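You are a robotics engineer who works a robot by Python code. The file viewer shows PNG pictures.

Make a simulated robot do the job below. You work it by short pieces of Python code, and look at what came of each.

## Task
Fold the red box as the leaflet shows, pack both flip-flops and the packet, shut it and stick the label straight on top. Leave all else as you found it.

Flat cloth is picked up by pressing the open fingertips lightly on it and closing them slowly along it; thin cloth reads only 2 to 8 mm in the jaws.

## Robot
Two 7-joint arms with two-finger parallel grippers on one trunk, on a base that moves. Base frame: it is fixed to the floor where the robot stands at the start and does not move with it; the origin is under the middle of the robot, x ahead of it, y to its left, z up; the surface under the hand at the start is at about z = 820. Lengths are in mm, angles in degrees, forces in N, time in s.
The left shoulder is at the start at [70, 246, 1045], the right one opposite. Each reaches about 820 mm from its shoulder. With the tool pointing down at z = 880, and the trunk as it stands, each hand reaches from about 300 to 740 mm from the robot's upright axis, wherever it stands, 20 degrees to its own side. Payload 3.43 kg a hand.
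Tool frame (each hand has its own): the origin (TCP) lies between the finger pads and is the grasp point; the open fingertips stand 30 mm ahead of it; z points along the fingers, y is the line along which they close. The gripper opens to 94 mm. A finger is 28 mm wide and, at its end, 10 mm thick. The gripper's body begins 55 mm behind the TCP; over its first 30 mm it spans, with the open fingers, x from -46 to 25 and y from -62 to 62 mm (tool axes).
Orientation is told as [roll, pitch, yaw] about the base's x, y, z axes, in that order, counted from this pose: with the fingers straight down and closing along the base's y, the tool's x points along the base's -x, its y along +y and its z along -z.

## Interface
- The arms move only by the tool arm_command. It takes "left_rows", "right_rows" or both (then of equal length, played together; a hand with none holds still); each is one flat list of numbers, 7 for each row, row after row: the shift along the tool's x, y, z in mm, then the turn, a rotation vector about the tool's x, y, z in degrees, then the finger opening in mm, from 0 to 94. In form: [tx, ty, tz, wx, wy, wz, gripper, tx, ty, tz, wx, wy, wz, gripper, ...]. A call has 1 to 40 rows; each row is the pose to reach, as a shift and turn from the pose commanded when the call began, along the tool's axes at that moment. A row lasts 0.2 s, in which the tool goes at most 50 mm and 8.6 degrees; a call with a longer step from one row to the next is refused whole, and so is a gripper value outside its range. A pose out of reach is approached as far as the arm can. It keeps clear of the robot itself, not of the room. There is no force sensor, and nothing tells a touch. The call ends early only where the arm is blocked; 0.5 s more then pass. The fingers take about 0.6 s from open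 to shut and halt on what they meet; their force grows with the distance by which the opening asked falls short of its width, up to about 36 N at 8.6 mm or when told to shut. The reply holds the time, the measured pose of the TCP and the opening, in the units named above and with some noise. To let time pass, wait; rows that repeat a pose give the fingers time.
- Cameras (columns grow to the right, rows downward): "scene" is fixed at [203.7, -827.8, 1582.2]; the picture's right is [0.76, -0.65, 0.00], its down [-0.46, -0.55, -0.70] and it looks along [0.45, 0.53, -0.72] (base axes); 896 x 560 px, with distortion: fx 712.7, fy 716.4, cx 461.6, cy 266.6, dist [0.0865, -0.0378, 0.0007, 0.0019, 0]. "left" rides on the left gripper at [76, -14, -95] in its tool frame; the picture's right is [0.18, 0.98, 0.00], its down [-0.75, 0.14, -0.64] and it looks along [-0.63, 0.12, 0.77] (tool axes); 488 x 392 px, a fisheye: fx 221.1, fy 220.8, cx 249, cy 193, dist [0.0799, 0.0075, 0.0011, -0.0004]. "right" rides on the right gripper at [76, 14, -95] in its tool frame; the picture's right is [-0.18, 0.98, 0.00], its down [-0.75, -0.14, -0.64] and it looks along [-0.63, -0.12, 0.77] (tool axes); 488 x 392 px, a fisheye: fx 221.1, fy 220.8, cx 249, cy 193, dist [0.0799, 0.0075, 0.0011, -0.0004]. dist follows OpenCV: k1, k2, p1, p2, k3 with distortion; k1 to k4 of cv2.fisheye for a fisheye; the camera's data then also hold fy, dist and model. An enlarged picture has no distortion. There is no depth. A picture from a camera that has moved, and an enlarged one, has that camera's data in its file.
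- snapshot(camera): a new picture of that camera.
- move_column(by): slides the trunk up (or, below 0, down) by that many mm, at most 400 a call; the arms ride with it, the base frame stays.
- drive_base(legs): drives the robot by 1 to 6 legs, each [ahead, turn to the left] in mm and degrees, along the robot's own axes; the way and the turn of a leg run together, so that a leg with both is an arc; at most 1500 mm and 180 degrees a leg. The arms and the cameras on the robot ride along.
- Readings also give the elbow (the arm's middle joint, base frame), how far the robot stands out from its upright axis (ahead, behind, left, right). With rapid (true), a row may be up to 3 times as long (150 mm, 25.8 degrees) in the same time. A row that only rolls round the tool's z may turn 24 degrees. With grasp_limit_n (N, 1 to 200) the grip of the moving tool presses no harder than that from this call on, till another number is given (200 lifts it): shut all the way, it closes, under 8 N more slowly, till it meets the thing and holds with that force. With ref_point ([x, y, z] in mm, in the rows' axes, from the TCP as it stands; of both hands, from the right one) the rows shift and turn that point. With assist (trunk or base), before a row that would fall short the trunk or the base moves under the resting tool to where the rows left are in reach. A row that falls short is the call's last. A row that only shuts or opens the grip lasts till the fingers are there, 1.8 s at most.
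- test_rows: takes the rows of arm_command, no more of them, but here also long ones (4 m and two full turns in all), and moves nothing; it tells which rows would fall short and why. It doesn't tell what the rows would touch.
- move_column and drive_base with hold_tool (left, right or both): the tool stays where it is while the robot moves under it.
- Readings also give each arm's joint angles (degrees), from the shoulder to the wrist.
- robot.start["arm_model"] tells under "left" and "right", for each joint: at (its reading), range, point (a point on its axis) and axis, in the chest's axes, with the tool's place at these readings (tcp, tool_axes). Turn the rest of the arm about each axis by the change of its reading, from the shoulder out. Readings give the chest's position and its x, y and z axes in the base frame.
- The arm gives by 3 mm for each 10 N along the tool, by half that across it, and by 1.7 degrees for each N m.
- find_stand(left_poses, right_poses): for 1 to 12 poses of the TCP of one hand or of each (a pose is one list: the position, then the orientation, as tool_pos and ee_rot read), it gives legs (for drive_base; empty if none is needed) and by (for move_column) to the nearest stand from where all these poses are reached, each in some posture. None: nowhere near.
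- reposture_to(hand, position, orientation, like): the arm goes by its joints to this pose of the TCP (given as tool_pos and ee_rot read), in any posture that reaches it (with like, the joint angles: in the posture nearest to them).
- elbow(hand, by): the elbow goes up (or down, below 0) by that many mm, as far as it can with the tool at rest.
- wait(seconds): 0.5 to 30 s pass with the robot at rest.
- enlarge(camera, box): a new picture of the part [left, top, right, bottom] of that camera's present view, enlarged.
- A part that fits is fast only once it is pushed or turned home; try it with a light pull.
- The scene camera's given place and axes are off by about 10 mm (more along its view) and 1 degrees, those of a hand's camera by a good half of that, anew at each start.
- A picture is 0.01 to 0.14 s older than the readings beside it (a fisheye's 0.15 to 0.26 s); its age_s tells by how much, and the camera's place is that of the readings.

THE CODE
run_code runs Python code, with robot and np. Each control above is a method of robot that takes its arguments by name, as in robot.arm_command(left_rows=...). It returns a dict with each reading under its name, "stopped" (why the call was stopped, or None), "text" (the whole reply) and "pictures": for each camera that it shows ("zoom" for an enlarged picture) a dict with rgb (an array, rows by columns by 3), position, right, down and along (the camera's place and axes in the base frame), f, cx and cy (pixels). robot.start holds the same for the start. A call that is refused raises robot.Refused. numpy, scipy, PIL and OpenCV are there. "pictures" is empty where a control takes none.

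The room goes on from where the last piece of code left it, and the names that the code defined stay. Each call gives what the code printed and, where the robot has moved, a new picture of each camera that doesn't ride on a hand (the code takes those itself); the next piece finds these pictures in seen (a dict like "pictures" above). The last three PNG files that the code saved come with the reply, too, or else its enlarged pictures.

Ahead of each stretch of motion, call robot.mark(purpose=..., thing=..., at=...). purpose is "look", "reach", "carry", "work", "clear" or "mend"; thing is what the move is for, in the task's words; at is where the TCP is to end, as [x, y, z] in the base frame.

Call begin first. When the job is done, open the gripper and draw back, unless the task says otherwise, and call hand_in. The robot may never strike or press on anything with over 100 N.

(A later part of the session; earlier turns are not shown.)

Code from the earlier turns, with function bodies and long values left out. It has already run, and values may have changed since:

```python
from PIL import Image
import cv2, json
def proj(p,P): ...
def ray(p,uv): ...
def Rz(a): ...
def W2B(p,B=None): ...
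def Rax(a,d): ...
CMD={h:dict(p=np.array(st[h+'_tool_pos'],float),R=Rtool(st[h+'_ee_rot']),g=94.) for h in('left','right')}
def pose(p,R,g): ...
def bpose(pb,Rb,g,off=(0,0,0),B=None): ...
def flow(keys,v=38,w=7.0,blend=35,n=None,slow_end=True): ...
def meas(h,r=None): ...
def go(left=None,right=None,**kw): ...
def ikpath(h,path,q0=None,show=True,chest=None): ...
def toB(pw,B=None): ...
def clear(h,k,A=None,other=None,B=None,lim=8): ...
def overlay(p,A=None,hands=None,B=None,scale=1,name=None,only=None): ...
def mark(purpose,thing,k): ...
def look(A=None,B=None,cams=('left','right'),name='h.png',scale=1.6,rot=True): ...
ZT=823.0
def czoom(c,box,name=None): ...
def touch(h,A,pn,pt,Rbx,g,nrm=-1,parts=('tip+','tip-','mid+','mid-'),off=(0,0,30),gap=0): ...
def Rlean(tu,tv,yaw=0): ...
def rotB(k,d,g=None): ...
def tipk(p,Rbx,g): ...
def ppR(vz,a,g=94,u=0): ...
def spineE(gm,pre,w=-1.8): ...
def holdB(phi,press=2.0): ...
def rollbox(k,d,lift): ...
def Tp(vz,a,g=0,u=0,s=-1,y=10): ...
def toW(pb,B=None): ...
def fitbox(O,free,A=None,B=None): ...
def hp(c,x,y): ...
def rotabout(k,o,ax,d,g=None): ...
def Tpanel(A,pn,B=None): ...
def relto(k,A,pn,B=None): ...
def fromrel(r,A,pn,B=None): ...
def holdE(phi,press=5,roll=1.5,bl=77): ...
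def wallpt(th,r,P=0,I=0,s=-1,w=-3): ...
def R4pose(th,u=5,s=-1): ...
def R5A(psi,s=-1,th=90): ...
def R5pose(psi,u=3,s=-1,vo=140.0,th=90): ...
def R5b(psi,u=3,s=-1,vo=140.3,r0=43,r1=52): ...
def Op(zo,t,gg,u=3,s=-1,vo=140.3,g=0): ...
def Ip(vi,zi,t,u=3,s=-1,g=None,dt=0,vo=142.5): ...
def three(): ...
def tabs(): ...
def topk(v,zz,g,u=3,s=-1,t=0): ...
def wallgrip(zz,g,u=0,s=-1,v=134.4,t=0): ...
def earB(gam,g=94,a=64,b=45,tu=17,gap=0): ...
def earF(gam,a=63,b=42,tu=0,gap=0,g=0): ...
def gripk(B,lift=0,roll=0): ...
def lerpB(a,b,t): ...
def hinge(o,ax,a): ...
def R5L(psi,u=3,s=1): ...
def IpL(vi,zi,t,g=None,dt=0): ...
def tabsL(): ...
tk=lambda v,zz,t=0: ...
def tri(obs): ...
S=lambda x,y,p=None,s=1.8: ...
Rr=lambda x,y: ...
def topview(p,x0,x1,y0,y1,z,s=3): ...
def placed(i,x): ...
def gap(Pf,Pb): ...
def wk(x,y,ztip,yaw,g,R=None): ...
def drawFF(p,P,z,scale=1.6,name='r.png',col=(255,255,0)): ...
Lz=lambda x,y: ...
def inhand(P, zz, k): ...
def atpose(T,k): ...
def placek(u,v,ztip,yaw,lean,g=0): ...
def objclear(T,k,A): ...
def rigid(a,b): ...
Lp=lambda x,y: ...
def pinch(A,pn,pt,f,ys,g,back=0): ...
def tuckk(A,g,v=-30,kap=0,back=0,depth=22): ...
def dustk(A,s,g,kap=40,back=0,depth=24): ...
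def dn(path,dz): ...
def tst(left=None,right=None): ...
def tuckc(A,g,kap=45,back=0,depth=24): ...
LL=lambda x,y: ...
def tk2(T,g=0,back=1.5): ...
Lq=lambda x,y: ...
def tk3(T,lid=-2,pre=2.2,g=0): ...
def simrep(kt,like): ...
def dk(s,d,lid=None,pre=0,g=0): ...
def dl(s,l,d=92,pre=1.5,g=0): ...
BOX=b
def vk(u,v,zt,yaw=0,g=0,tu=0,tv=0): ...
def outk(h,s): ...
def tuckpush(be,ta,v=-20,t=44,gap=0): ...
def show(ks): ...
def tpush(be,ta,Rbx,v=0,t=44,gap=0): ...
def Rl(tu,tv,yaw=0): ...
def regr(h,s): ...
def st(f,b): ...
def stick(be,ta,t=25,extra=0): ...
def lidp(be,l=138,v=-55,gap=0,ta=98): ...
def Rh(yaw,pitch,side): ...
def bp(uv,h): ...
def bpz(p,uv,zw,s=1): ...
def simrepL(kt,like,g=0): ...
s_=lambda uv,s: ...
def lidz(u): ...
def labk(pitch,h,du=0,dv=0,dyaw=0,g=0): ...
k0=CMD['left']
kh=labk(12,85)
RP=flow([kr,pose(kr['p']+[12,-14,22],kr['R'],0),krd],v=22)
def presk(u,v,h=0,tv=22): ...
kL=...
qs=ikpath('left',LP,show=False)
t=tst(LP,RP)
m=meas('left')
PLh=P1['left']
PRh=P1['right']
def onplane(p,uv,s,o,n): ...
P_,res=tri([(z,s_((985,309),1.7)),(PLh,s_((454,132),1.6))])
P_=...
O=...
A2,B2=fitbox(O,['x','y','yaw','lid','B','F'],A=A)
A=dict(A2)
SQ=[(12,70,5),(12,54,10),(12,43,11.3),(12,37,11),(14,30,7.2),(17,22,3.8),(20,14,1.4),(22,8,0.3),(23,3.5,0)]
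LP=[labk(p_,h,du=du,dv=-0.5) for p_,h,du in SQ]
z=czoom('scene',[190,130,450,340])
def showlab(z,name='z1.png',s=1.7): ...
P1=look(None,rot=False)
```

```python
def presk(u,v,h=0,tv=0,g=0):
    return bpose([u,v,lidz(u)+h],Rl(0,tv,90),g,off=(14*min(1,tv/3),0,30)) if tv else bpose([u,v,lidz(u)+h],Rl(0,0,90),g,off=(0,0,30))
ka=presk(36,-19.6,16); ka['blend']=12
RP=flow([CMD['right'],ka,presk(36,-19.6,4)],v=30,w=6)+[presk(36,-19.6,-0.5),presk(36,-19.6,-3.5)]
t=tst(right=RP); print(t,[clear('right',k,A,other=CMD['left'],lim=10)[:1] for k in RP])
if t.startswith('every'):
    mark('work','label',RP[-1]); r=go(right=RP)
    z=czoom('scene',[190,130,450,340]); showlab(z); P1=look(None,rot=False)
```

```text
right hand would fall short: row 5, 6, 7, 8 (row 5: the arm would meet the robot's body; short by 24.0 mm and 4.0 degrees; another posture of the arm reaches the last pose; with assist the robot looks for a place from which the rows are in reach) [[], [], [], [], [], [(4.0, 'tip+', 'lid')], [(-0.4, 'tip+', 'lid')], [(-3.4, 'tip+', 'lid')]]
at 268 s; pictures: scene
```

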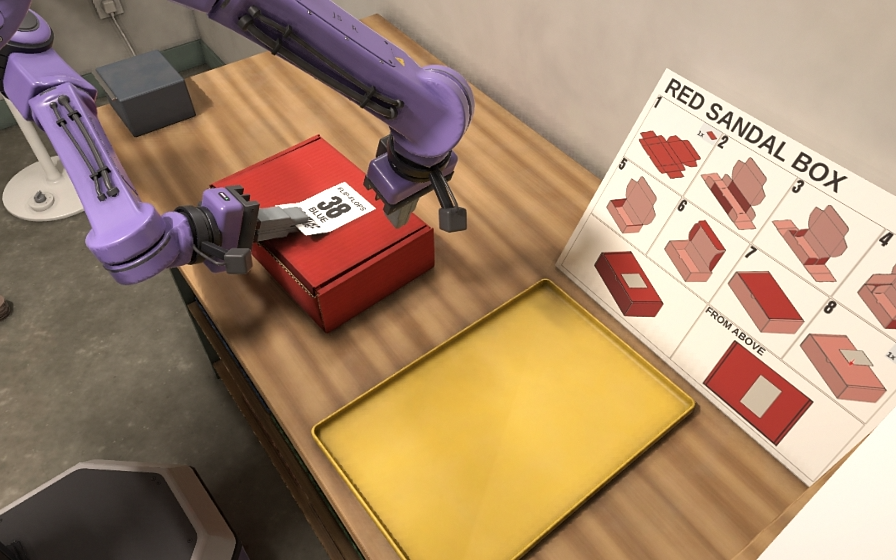

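```python
def pk(u,v,h,yaw,tv,g=0):
    R=Rl(0,tv,yaw); c=np.array([[sx*12.5,sy*(g/2+8.5),30] for sx in(-1,1) for sy in(-1,1)]); low=(c@R.T)[:,2].min()-(R@[0,0,30])[2]
    return bpose([u,v,lidz(u)+h-low],R,g,off=(0,0,30))
for yaw,tv in[(90,8),(90,14),(70,0),(50,0),(30,0),(0,0)]:
    ka=pk(36,-19.6,16,yaw,tv); ka['blend']=12
    RP=flow([CMD['right'],ka,pk(36,-19.6,4,yaw,tv)],v=30,w=7)+[pk(36,-19.6,-3.5,yaw,tv)]
    print(yaw,tv,len(RP),tst(right=RP)[:150],clear('right',RP[-1],None,other=CMD['left'],lim=30)[:2]); ikpath('right',RP)
```

```text
90 8 7 every row is in reach []
6 [ 116  -23  -14   77 -150   54   56] 0.1 0.0
90 14 7 every row is in reach []
6 [ 115  -22  -17   77 -141   58   46] 0.1 0.0
70 0 7 right hand would fall short: row 4, 5, 6, 7 (row 4: the arm would meet the robot's body; short by 9.0 mm and 2.0 degrees; another posture of the arm r []
5 [ 118  -23  -10   77 -163   51   89] 1.8 1.5
6 [ 117  -23  -10   76 -163   50   89] 1.6 1.4
50 0 9 right hand would fall short: row 5, 7, 8, 9 (row 5: the arm would meet the robot's body; short by 19.0 mm and 6.0 degrees; another posture of the arm  []
7 [ 118  -23  -10   77 -164   51  109] 1.4 1.2
8 [ 117  -23  -10   76 -164   50  110] 1.3 1.1
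30 0 12 right hand would fall short: row 6, 9, 10, 11, 12 (row 6: the arm would meet the robot's body; short by 7.0 mm and 3.0 degrees; another posture of the [(30.2, 'cam', 'o_rail'), (42.5, 'cam', 'o_body')]
9 [ 120  -23  -11   79 -159   51  123] 2.8 2.4
10 [ 118  -23  -11   78 -159   50  126] 3.6 3.1
11 [ 117  -23  -11   77 -159   49  126] 3.4 2.9
0 0 17 right hand would fall short: row 9, 12, 14, 15, 16, 17 (row 9: the arm would meet the robot's body; short by 3.0 mm and 2.0 degrees; another posture o [(32.3, 'cam', 'o_rail'), (44.9, 'cam', 'o_body')]
14 [ 120  -22   -9   78 -164   51  157] 1.7 1.5
15 [ 118  -22   -9   77 -164   50  159] 2.2 1.8
16 [ 117  -22   -9   76 -164   50  160] 2.0 1.7
at 268 s; pictures: scene
```

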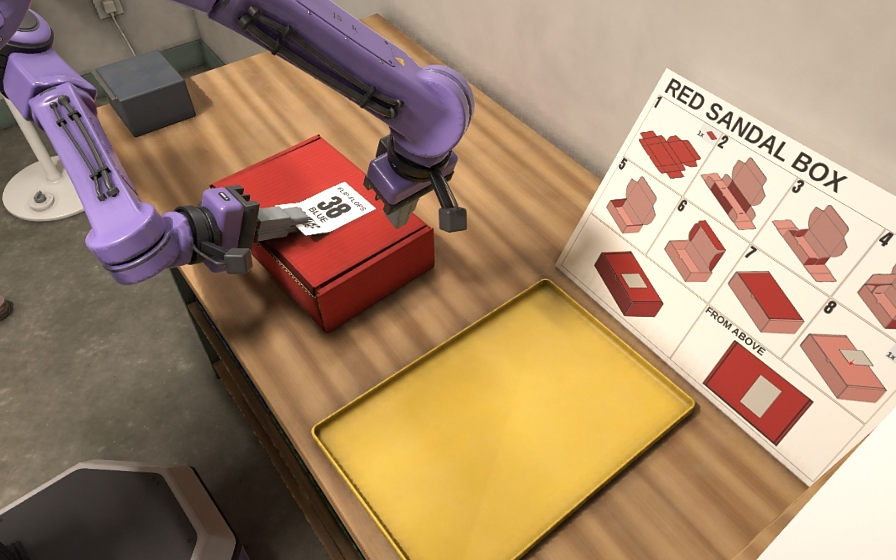

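```python
TV=18
ka=presk(36,-19.6,16,TV); ka['blend']=12
RP=flow([CMD['right'],ka,presk(36,-19.6,4,TV)],v=30,w=6)+[presk(36,-19.6,-0.5,TV),presk(36,-19.6,-4,TV)]
t=tst(right=RP); print(t)
if t.startswith('every'):
    mark('work','label',RP[-1]); r=go(right=RP)
    z=czoom('scene',[190,130,450,340]); showlab(z); P1=look(None,rot=False)
```

```text
every row is in reach
t 270.1 stopped: None chest [-1.1, -1.4, 1244.0]
  left pos [ 472.6 -144.4  924.7] err(box axes) [ 0.02 -0.34  1.59] rot err [0.1 0.  0.1] g 0.5 q [ 58  -9  75  80 -42 111 -21]
  right pos [ 573.1 -137.9  932.9] err(box axes) [-0.9  -0.14  5.09] rot err [-0.3  -0.1  -0.03] g 0.0 q [ 116  -19  -13   78 -142   58   46]
at 270 s; pictures: scene, z1.png, h.png
```

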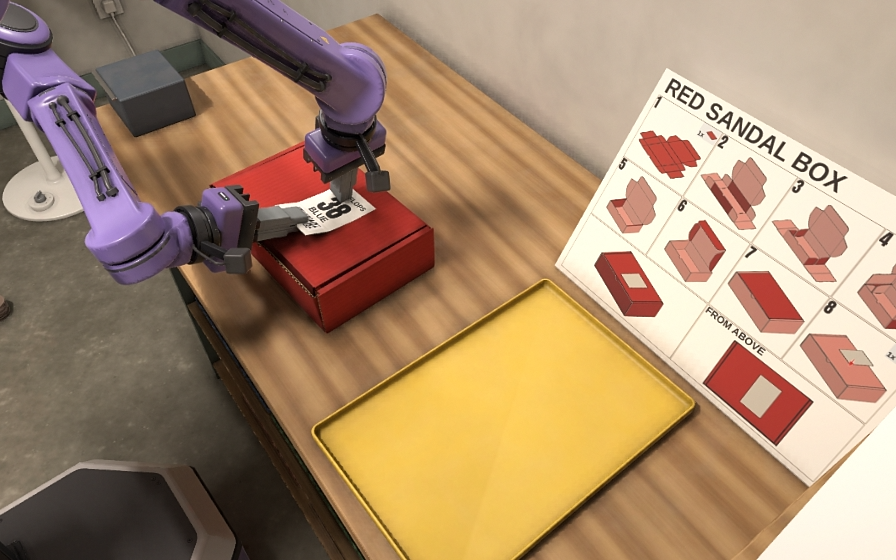

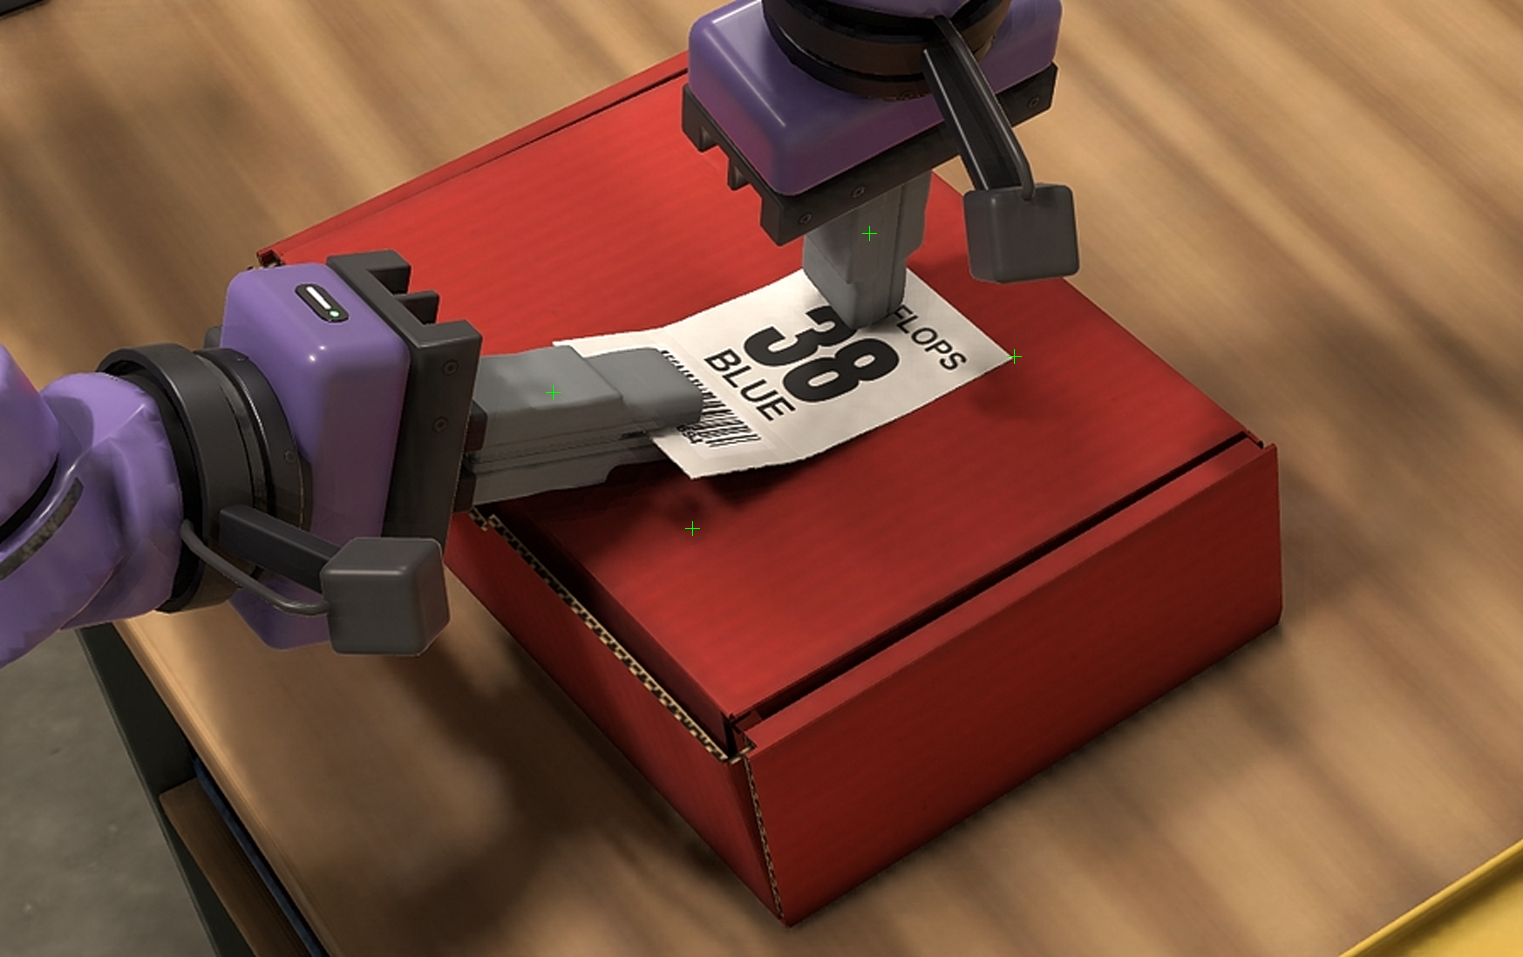

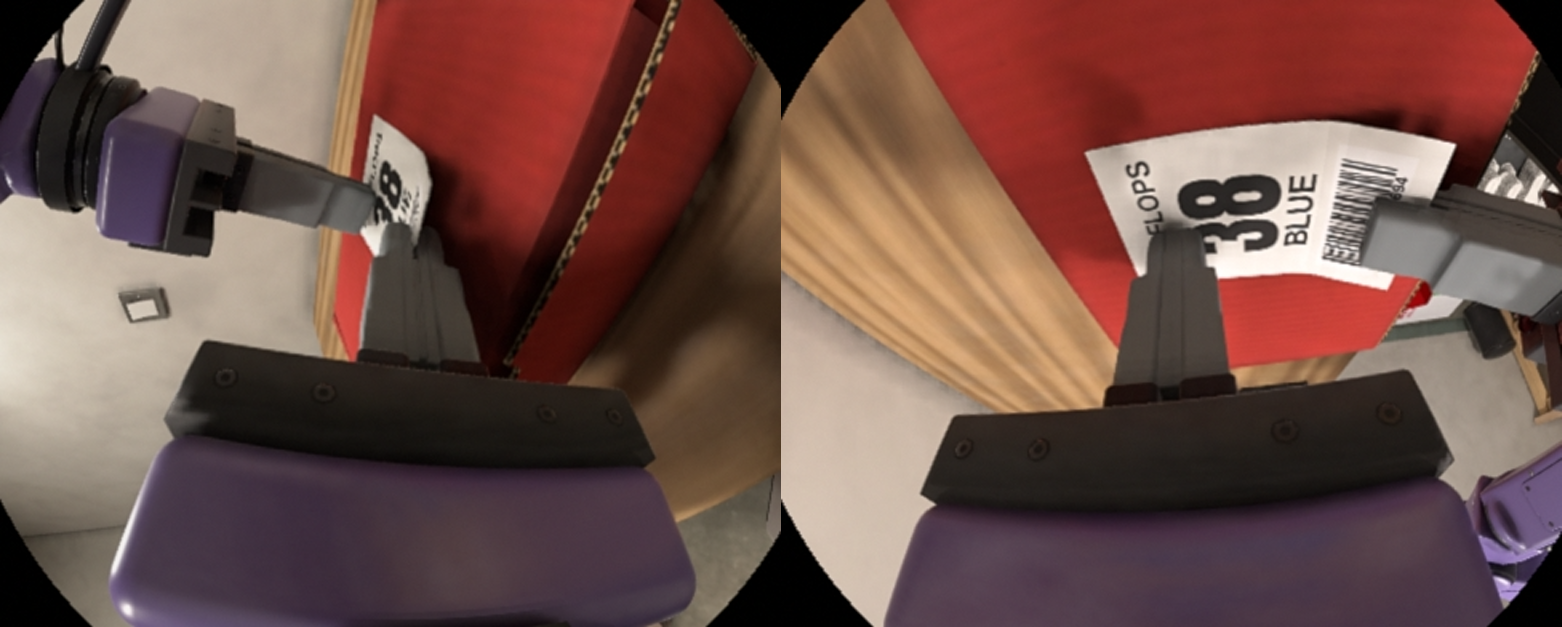

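```python
k0=CMD['left']; fz=k0['R'][:,2]
ko=pose(k0['p']+[0,0,1.5],k0['R'],7)
LP=[ko,ko]+[pose(ko['p']-fz*d,k0['R'],g) for d,g in((7,7),(18,7),(33,8),(52,14))]
print(tst(LP))
mark('clear','label',LP[-1]); r=go(left=LP)
z=czoom('scene',[190,130,450,340]); showlab(z); P1=look(None,rot=False)
```

```text
every row is in reach
t 272.7 stopped: None chest [-1.3, -1.1, 1243.8]
  left pos [ 425.1 -144.6  947.1] err(box axes) [0.39 0.29 2.17] rot err [ 0.1 -0.3  0.2] g 13.6 q [ 63 -10  71  89 -45 125 -25]
  right pos [ 573.3 -137.8  932.9] err(box axes) [-0.7  -0.04  5.09] rot err [-0.3  0.  -0.1] g 0.0 q [ 116  -19  -13   78 -142   58   46]
at 273 s; pictures: scene, z1.png, h.png
```

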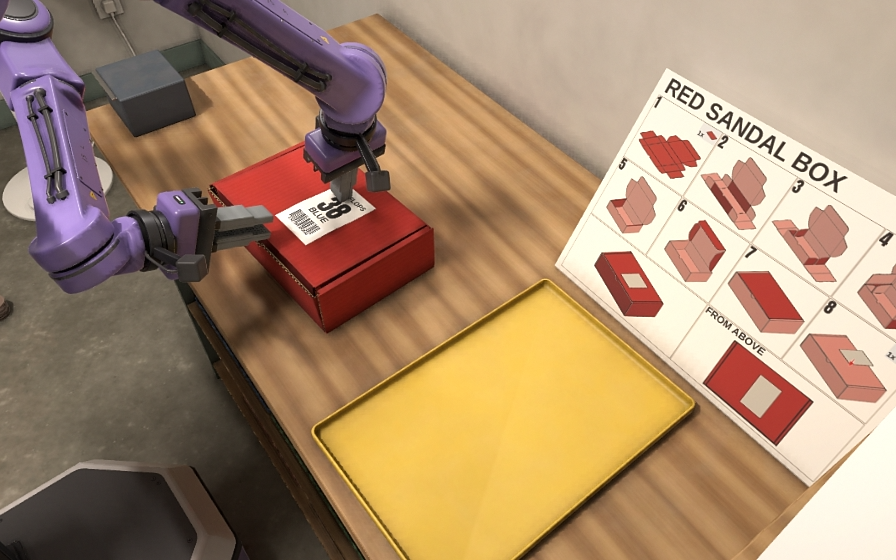

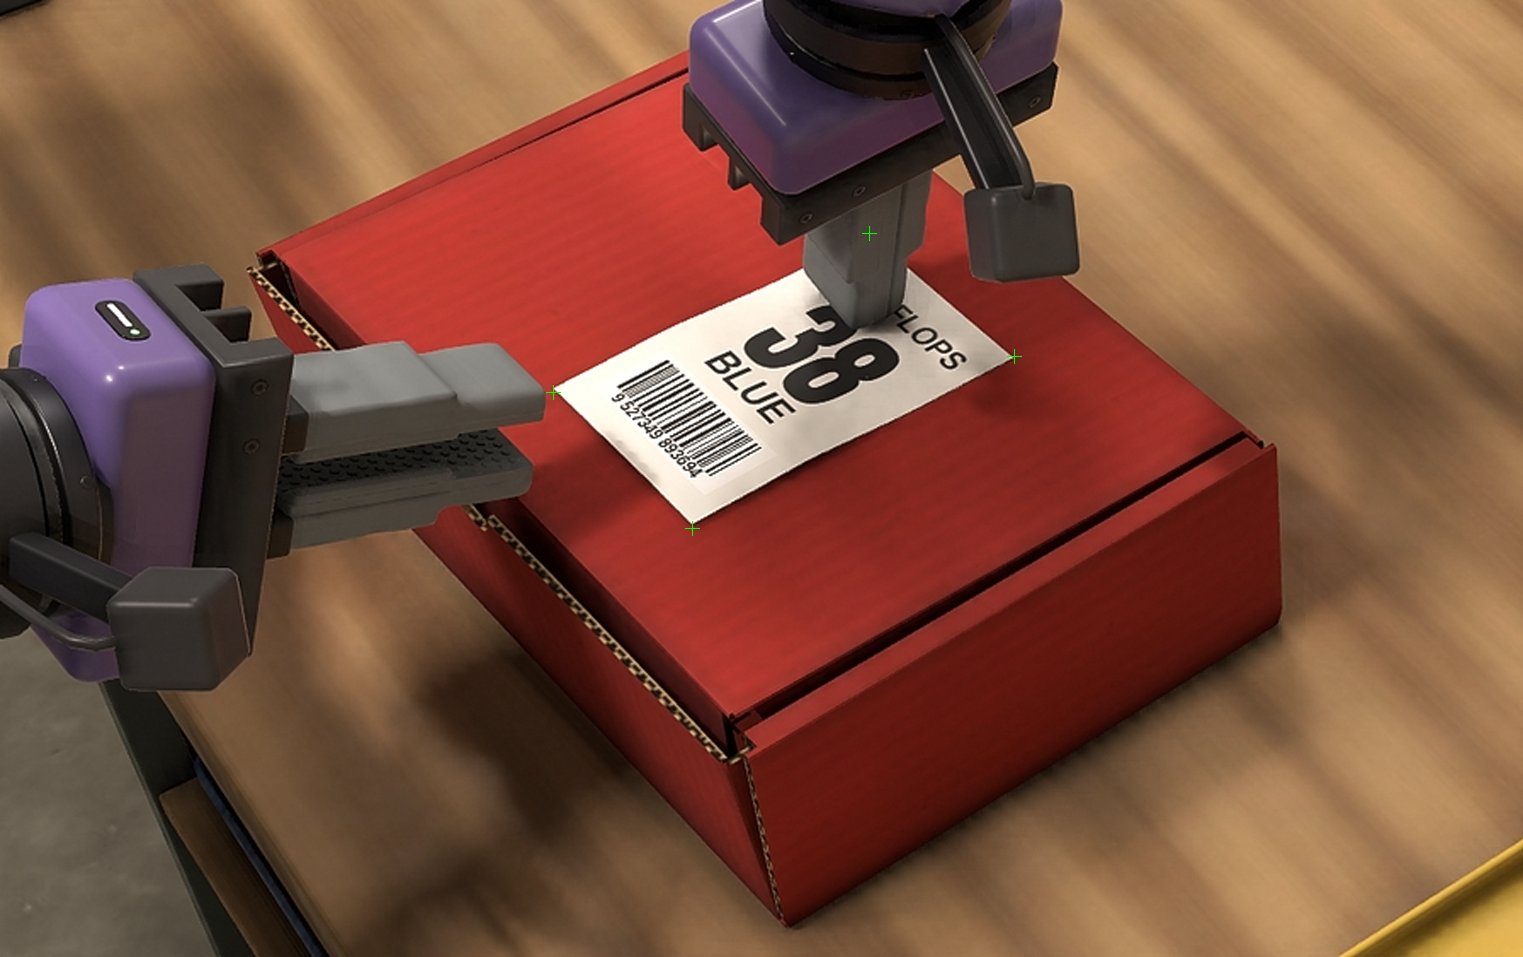

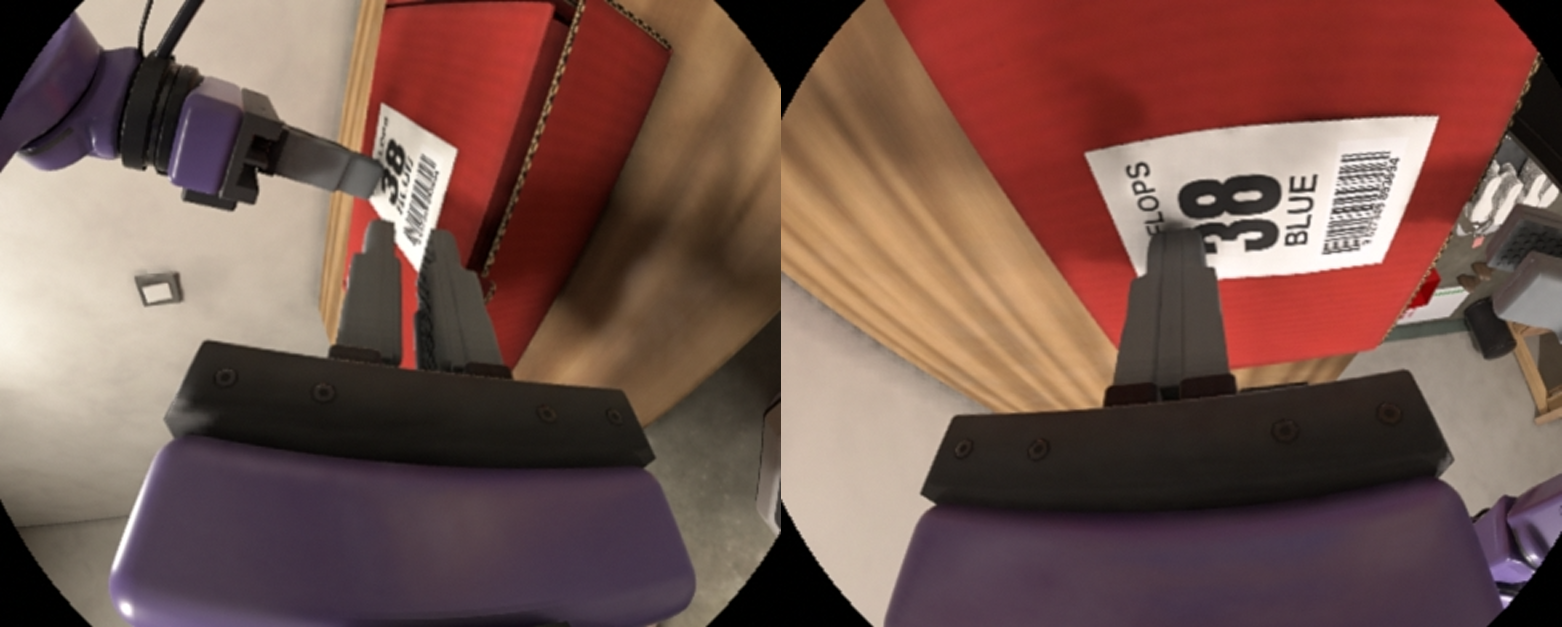

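```python
sl=np.degrees(np.arctan2(lidz(-50)-lidz(50),100)); print(sl)
def dab(u,v,h,g=0,tv=20):
    R=Rax([0,1,0],sl)@Rl(0,tv,90); return bpose([u,v,lidz(u)+h],R,g,off=(14,0,30))
k=dab(0,0,0,70); print([np.round(toB(k['p']+k['R']@[14,s*40,30]),1) for s in(1,-1)],lidz(-40),lidz(40))
V=-19.6
RP=[dab(36,V,2,tv=18),dab(28,V,7),dab(8,V,7),dab(0,V,2),dab(0,V,-4),dab(0,V,-4),
    dab(0,V,2),dab(-9,V,7),dab(-31,V,7),dab(-40,V,2),dab(-40,V,-4),dab(-40,V,-4),dab(-40,V,2),dab(-36,V+3,9,6)]
RP2=[dab(-22,-8,11,34,21),dab(-6,3,10,62,22),dab(-0.4,6,6,70,22),dab(-0.4,6,1,70,22),dab(-0.4,6,-5,70,22),dab(-0.4,6,-5,70,22),dab(-0.4,6,2,70,22),dab(-0.4,-4,8,70,22),dab(-0.4,-35,8,70,22),dab(-0.4,-45,2,70,22),dab(-0.4,-45,-5,70,22),dab(-0.4,-45,-5,70,22)]
kl=CMD['left']; kend=pose(np.array([400.,90,1010]),Rh(-12,28,-1),70)
LP=flow([kl,pose(kl['p']+[-18,30,25],kl['R'],24),kend],v=28)
print(len(LP),tst(LP,RP+RP2)); ikpath('left',LP); ikpath('right',RP+RP2);
print([clear('left',k,A,other=RP[min(i,len(RP)-1)],lim=25)[:1] for i,k in enumerate(LP)])
```

```text
1.160091325894433
[array([-40. ,   0. ,  77.5]), array([40. , -0. , 75.9])] 77.48831072830916 75.86829628224804
11 every row is in reach
10 [104  31  43 142 -28 102   3] 9.4 1.0
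25 [ 119  -13  -10   87 -140   56   37] 0.1 0.0
[[], [], [], [], [], [], [], [], [], [], []]
at 273 s; pictures: scene
```

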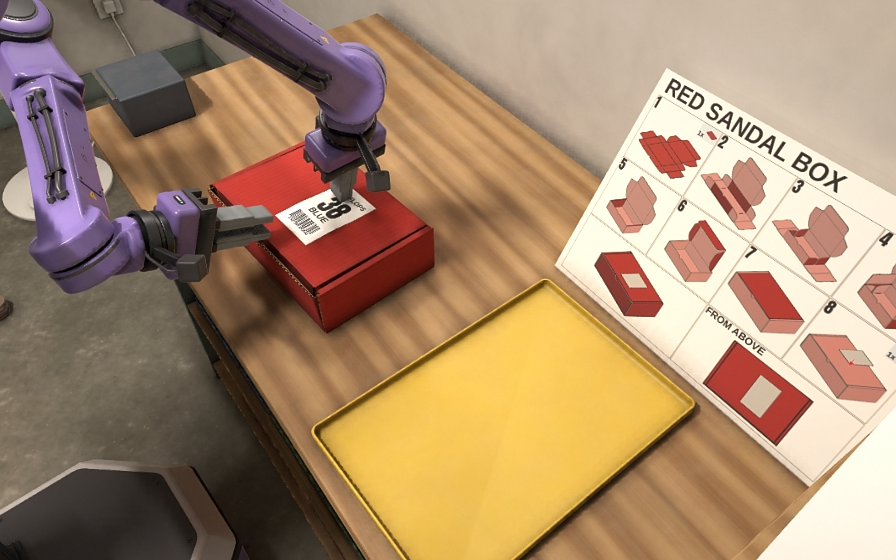

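```python
kend=pose(np.array([415.,120,975]),Rh(-12,16,-1),70)
LP=flow([kl,pose(kl['p']+[-12,34,18],kl['R'],24),kend],v=28); ikpath('left',LP)
RPa=RP[:12]
t=tst(LP,RPa); print(t)
if t.startswith('every'):
    mark('work','label',RPa[-1]); r=go(left=LP,right=RPa)
    z=czoom('scene',[250,160,400,265]); showlab(z); P1=look(None,rot=False)
```

```text
11 [ 80  49  49 137 -60  98  -6] 0.0 0.0
every row is in reach
t 275.6 stopped: None chest [-1.5, -0.3, 1245.0]
  left pos [414.  119.5 975.1] err(box axes) [-1.01 -0.48  0.1 ] rot err [0.02 0.1  0.3 ] g 69.3 q [ 80  48  49 137 -60  99  -6]
  right pos [ 499.3 -140.7  934.1] err(box axes) [ 0.59 -0.5   4.64] rot err [ 0.1  -0.31 -0.09] g 0.0 q [ 126  -14   -4   98 -137   47   39]
at 276 s; pictures: scene, z1.png, h.png
```

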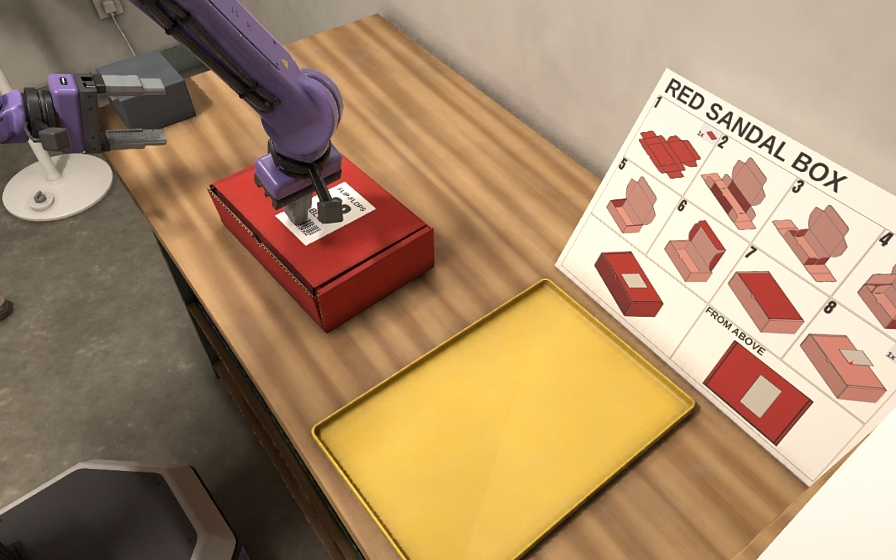

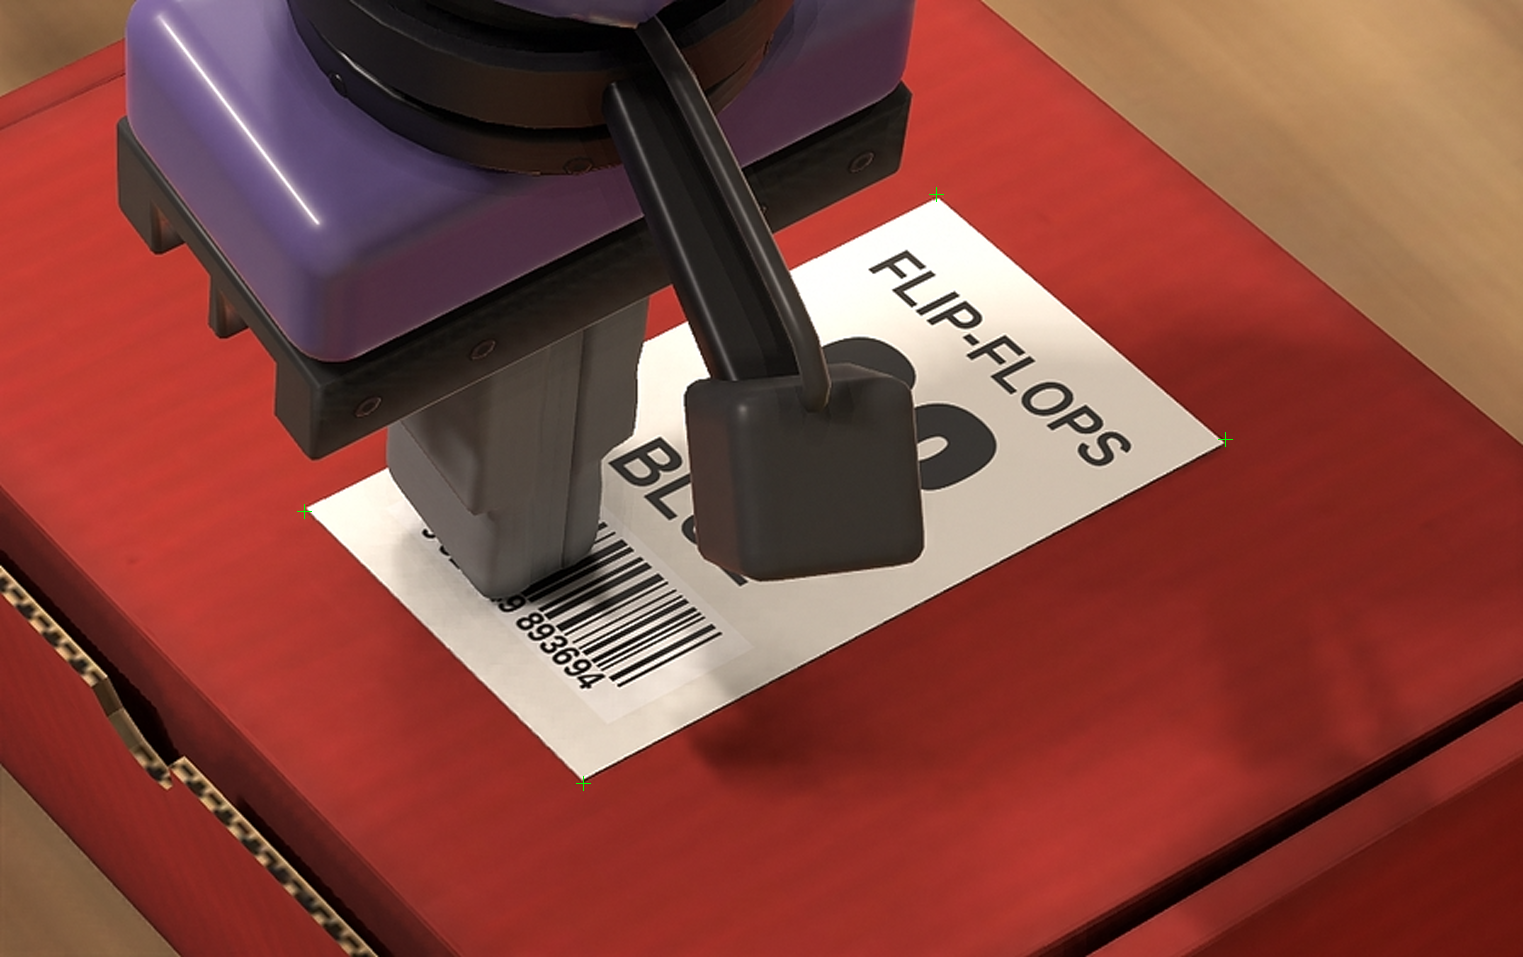

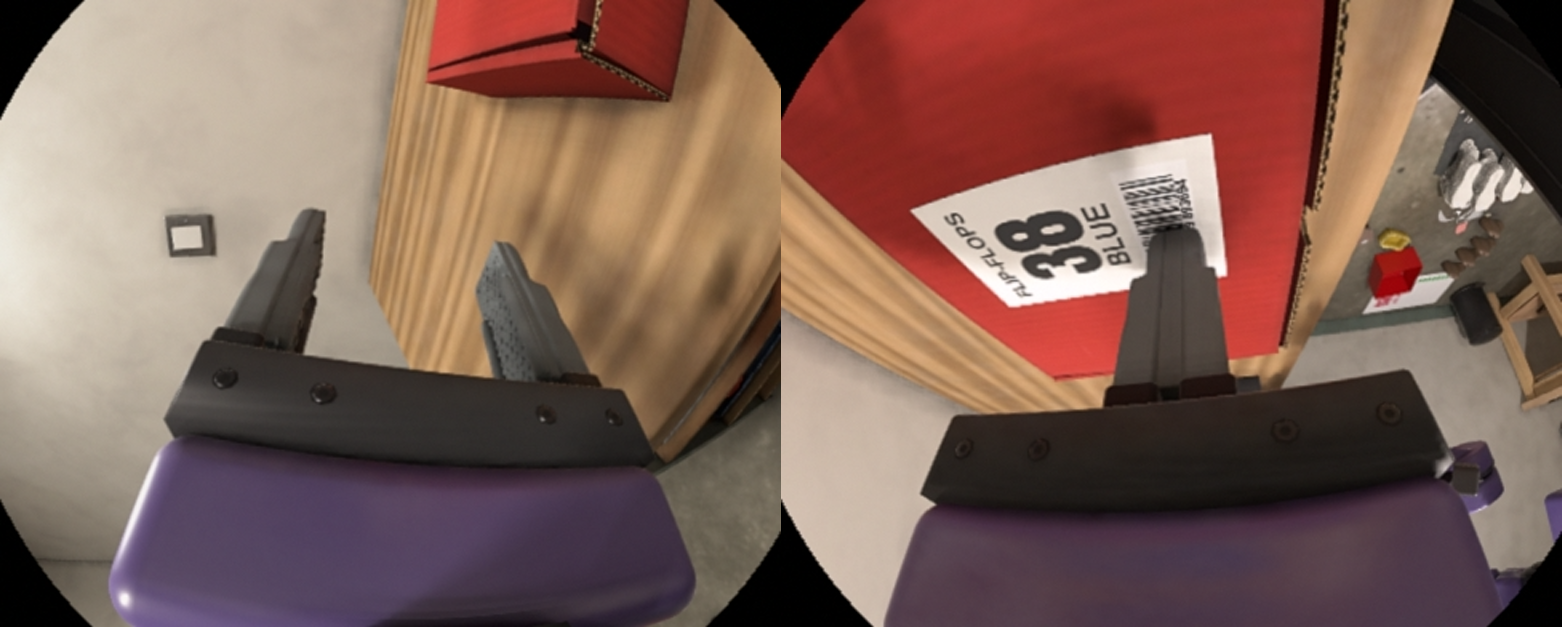

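```python
RPb=RP[12:]+RP2
ke=vk(-10,-235,185,90,80,0,15)
RPc=[dab(-0.4,-45,3,70,22)]+flow([dab(-0.4,-45,3,70,22),dab(-0.4,-56,45,72,22),ke],v=34)
t=tst(right=RPb+RPc); print(t)
if t.startswith('every'):
    mark('work','label',RPb[-1]); r=go(right=RPb)
    if not r['stopped']:
        mark('clear','label',ke); r=go(right=RPc)
    z=czoom('scene',[190,120,450,340]); showlab(z); P1=look(None,rot=False)
```

```text
every row is in reach
t 279.2 stopped: None chest [-1.3, 1.5, 1243.7]
  left pos [414.  120.  974.9] err(box axes) [-1.    0.02 -0.1 ] rot err [0.02 0.1  0.4 ] g 69.3 q [ 80  48  49 137 -60  99  -6]
  right pos [ 539.8 -164.5  933.4] err(box axes) [1.07 1.55 5.66] rot err [-0.09  0.14 -0.08] g 69.8 q [ 120  -11   -9   87 -143   55   39]
t 281.8 stopped: None chest [-0.3, -0.1, 1243.2]
  left pos [416.3 118.8 974.5] err(box axes) [ 1.28 -1.22 -0.5 ] rot err [0.04 0.19 0.3 ] g 69.3 q [ 79  49  50 137 -60  98  -7]
  right pos [ 533.9 -368.9 1037. ] err(box axes) [ 1.87 -3.21  0.02] rot err [-0.  -0.   0.1] g 79.9 q [ 127   -6  -35   87 -151   77   17]
at 282 s; pictures: scene, z1.png, h.png
```

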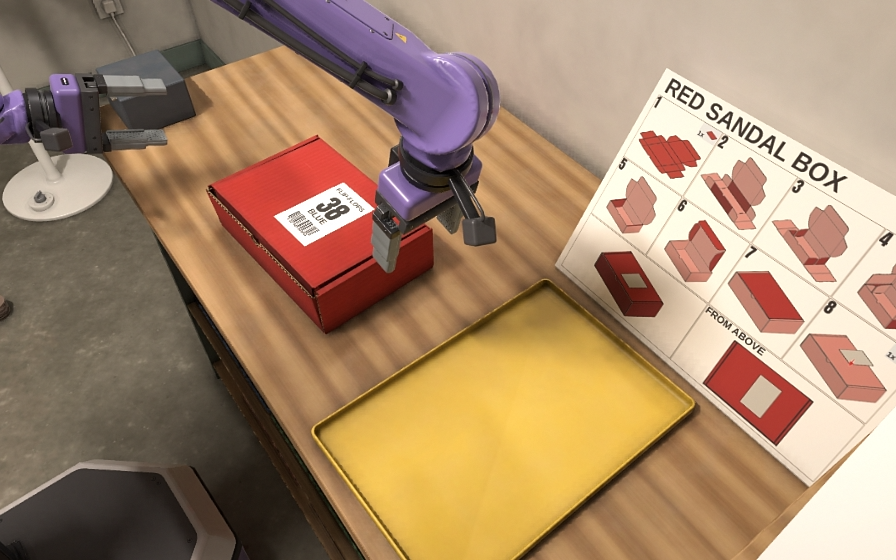

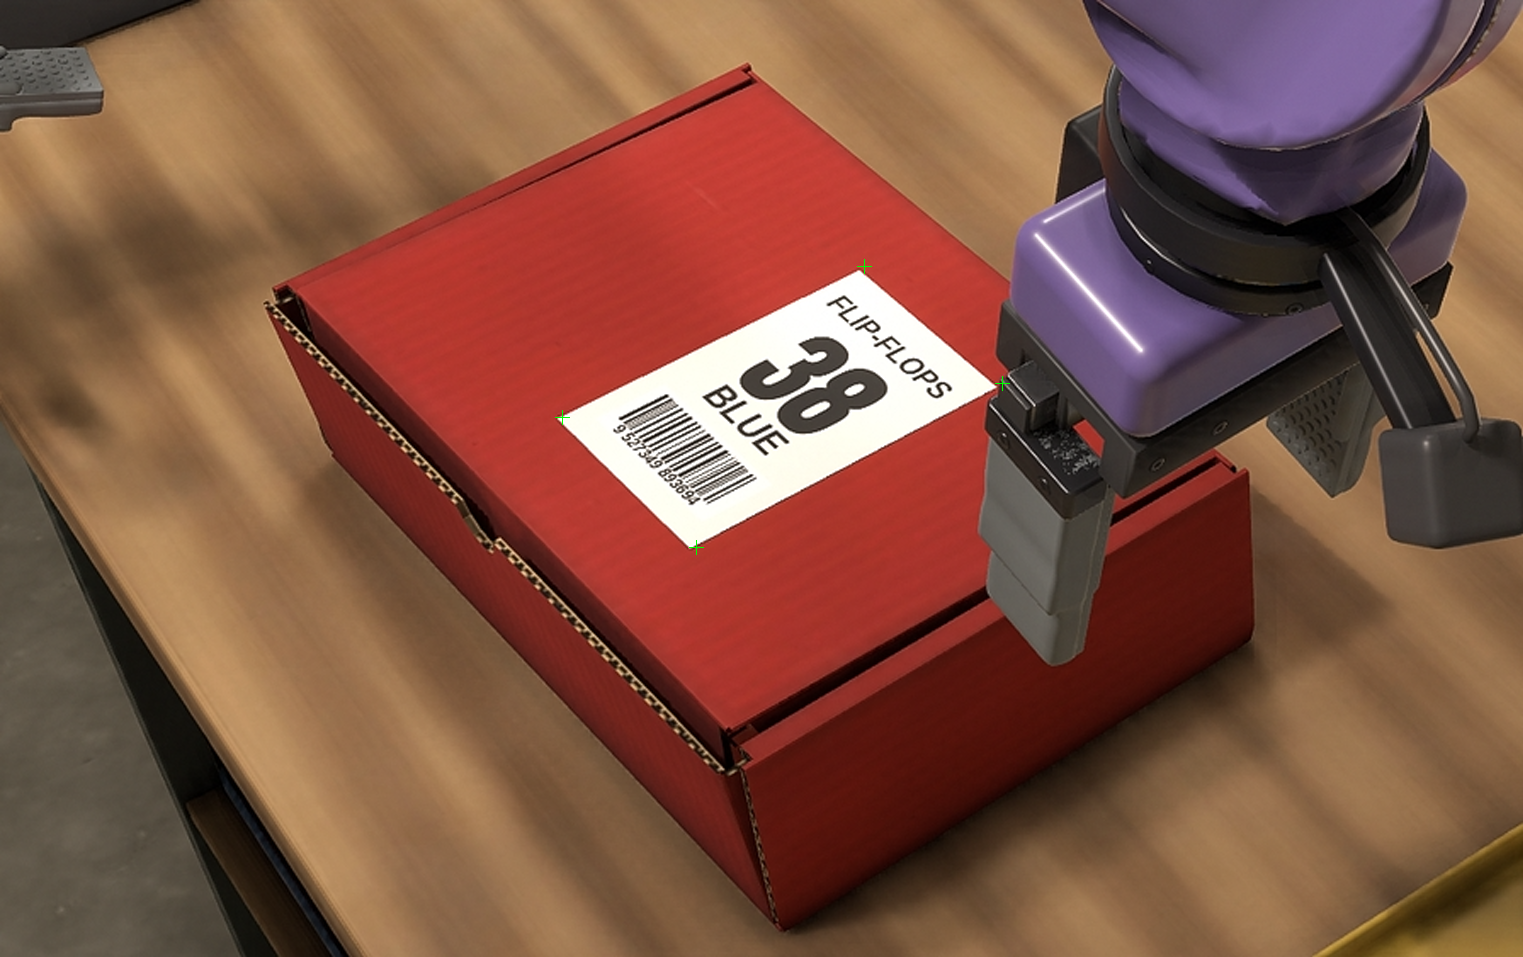

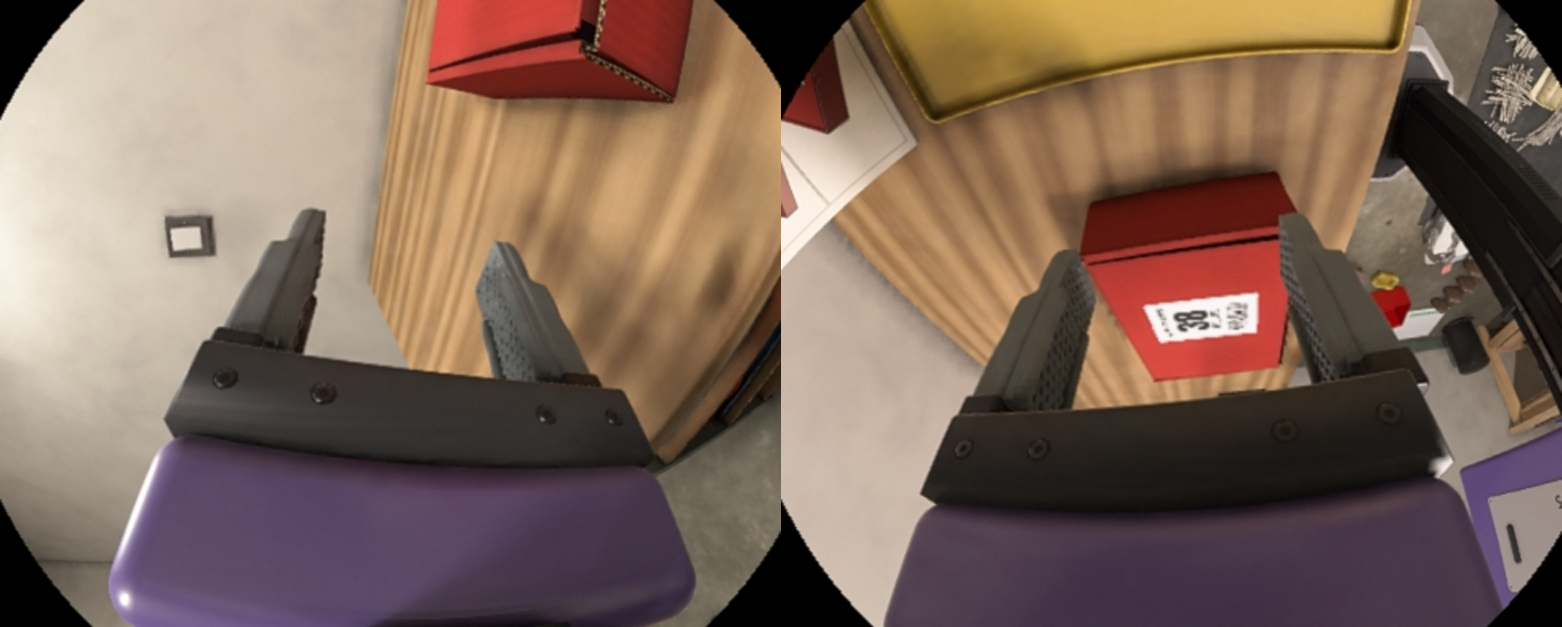

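```python
za=czoom('scene',[285,255,365,325])
r=robot.wait(seconds=6)
zb=czoom('scene',[285,255,365,325])
Image.fromarray(np.hstack([za['rgb'],zb['rgb']])).save('a.png')
z=czoom('scene',[190,120,450,340])
O=[(z,1.7,(730,730),'lid',(344.5,-126.4,-1.5)),(z,1.7,(727,771),'F',(-165.6,-134.8,-1.5)),(z,1.7,(267,304),'F',(-165.6,134.8,-1.5)),(z,1.7,(275,290),'SL',(-92.7,213.2,-1.5)),(z,1.7,(745,766),'SR',(-92.7,-213.2,-1.5)),(z,1.7,(1246,471),'SR',(92.7,-213.2,-1.5)),(z,1.7,(781,929),'SR',(-92.7,-137.5,-3)),(z,1.7,(1252,639),'SR',(92.7,-137.5,-3)),(z,1.7,(747,66),'SL',(92.7,213.2,-1.5))]
A2,B2=fitbox(O,['x','y','yaw','lid','F'],A=A); print('beta',A2['lid']+A2['B']-90)
hsv=cv2.cvtColor(z['rgb'],cv2.COLOR_RGB2HSV); mask=((hsv[...,1]<70)&(hsv[...,2]>200)).astype(np.uint8)
cs,_=cv2.findContours(mask,cv2.RETR_EXTERNAL,cv2.CHAIN_APPROX_NONE); c=max(cs,key=cv2.contourArea)[:,0]
pts=np.array([W2B(bpz(z,q,ZT+77.3),B2)[:2] for q in c.astype(float)],np.float32); print(cv2.minAreaRect(pts))
s0=robot.start['pictures']['scene']['rgb']; s1=robot.snapshot(camera='scene')['pictures']['scene']['rgb']
Image.fromarray(np.vstack([s0,s1])).save('b.png')
```

```text
{'x': 535.6, 'y': -122.5, 'yaw': 1.2, 'lid': 87.2, 'F': 85.9} res [0.18 0.56 0.54 0.43 1.05 1.43 1.66 1.38 0.9 ]
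beta 88.51330220795029
((-0.7472038269042969, -20.263221740722656), (75.8730239868164, 114.09635162353516), 88.15186309814453)
at 288 s; pictures: scene, a.png, b.png
```

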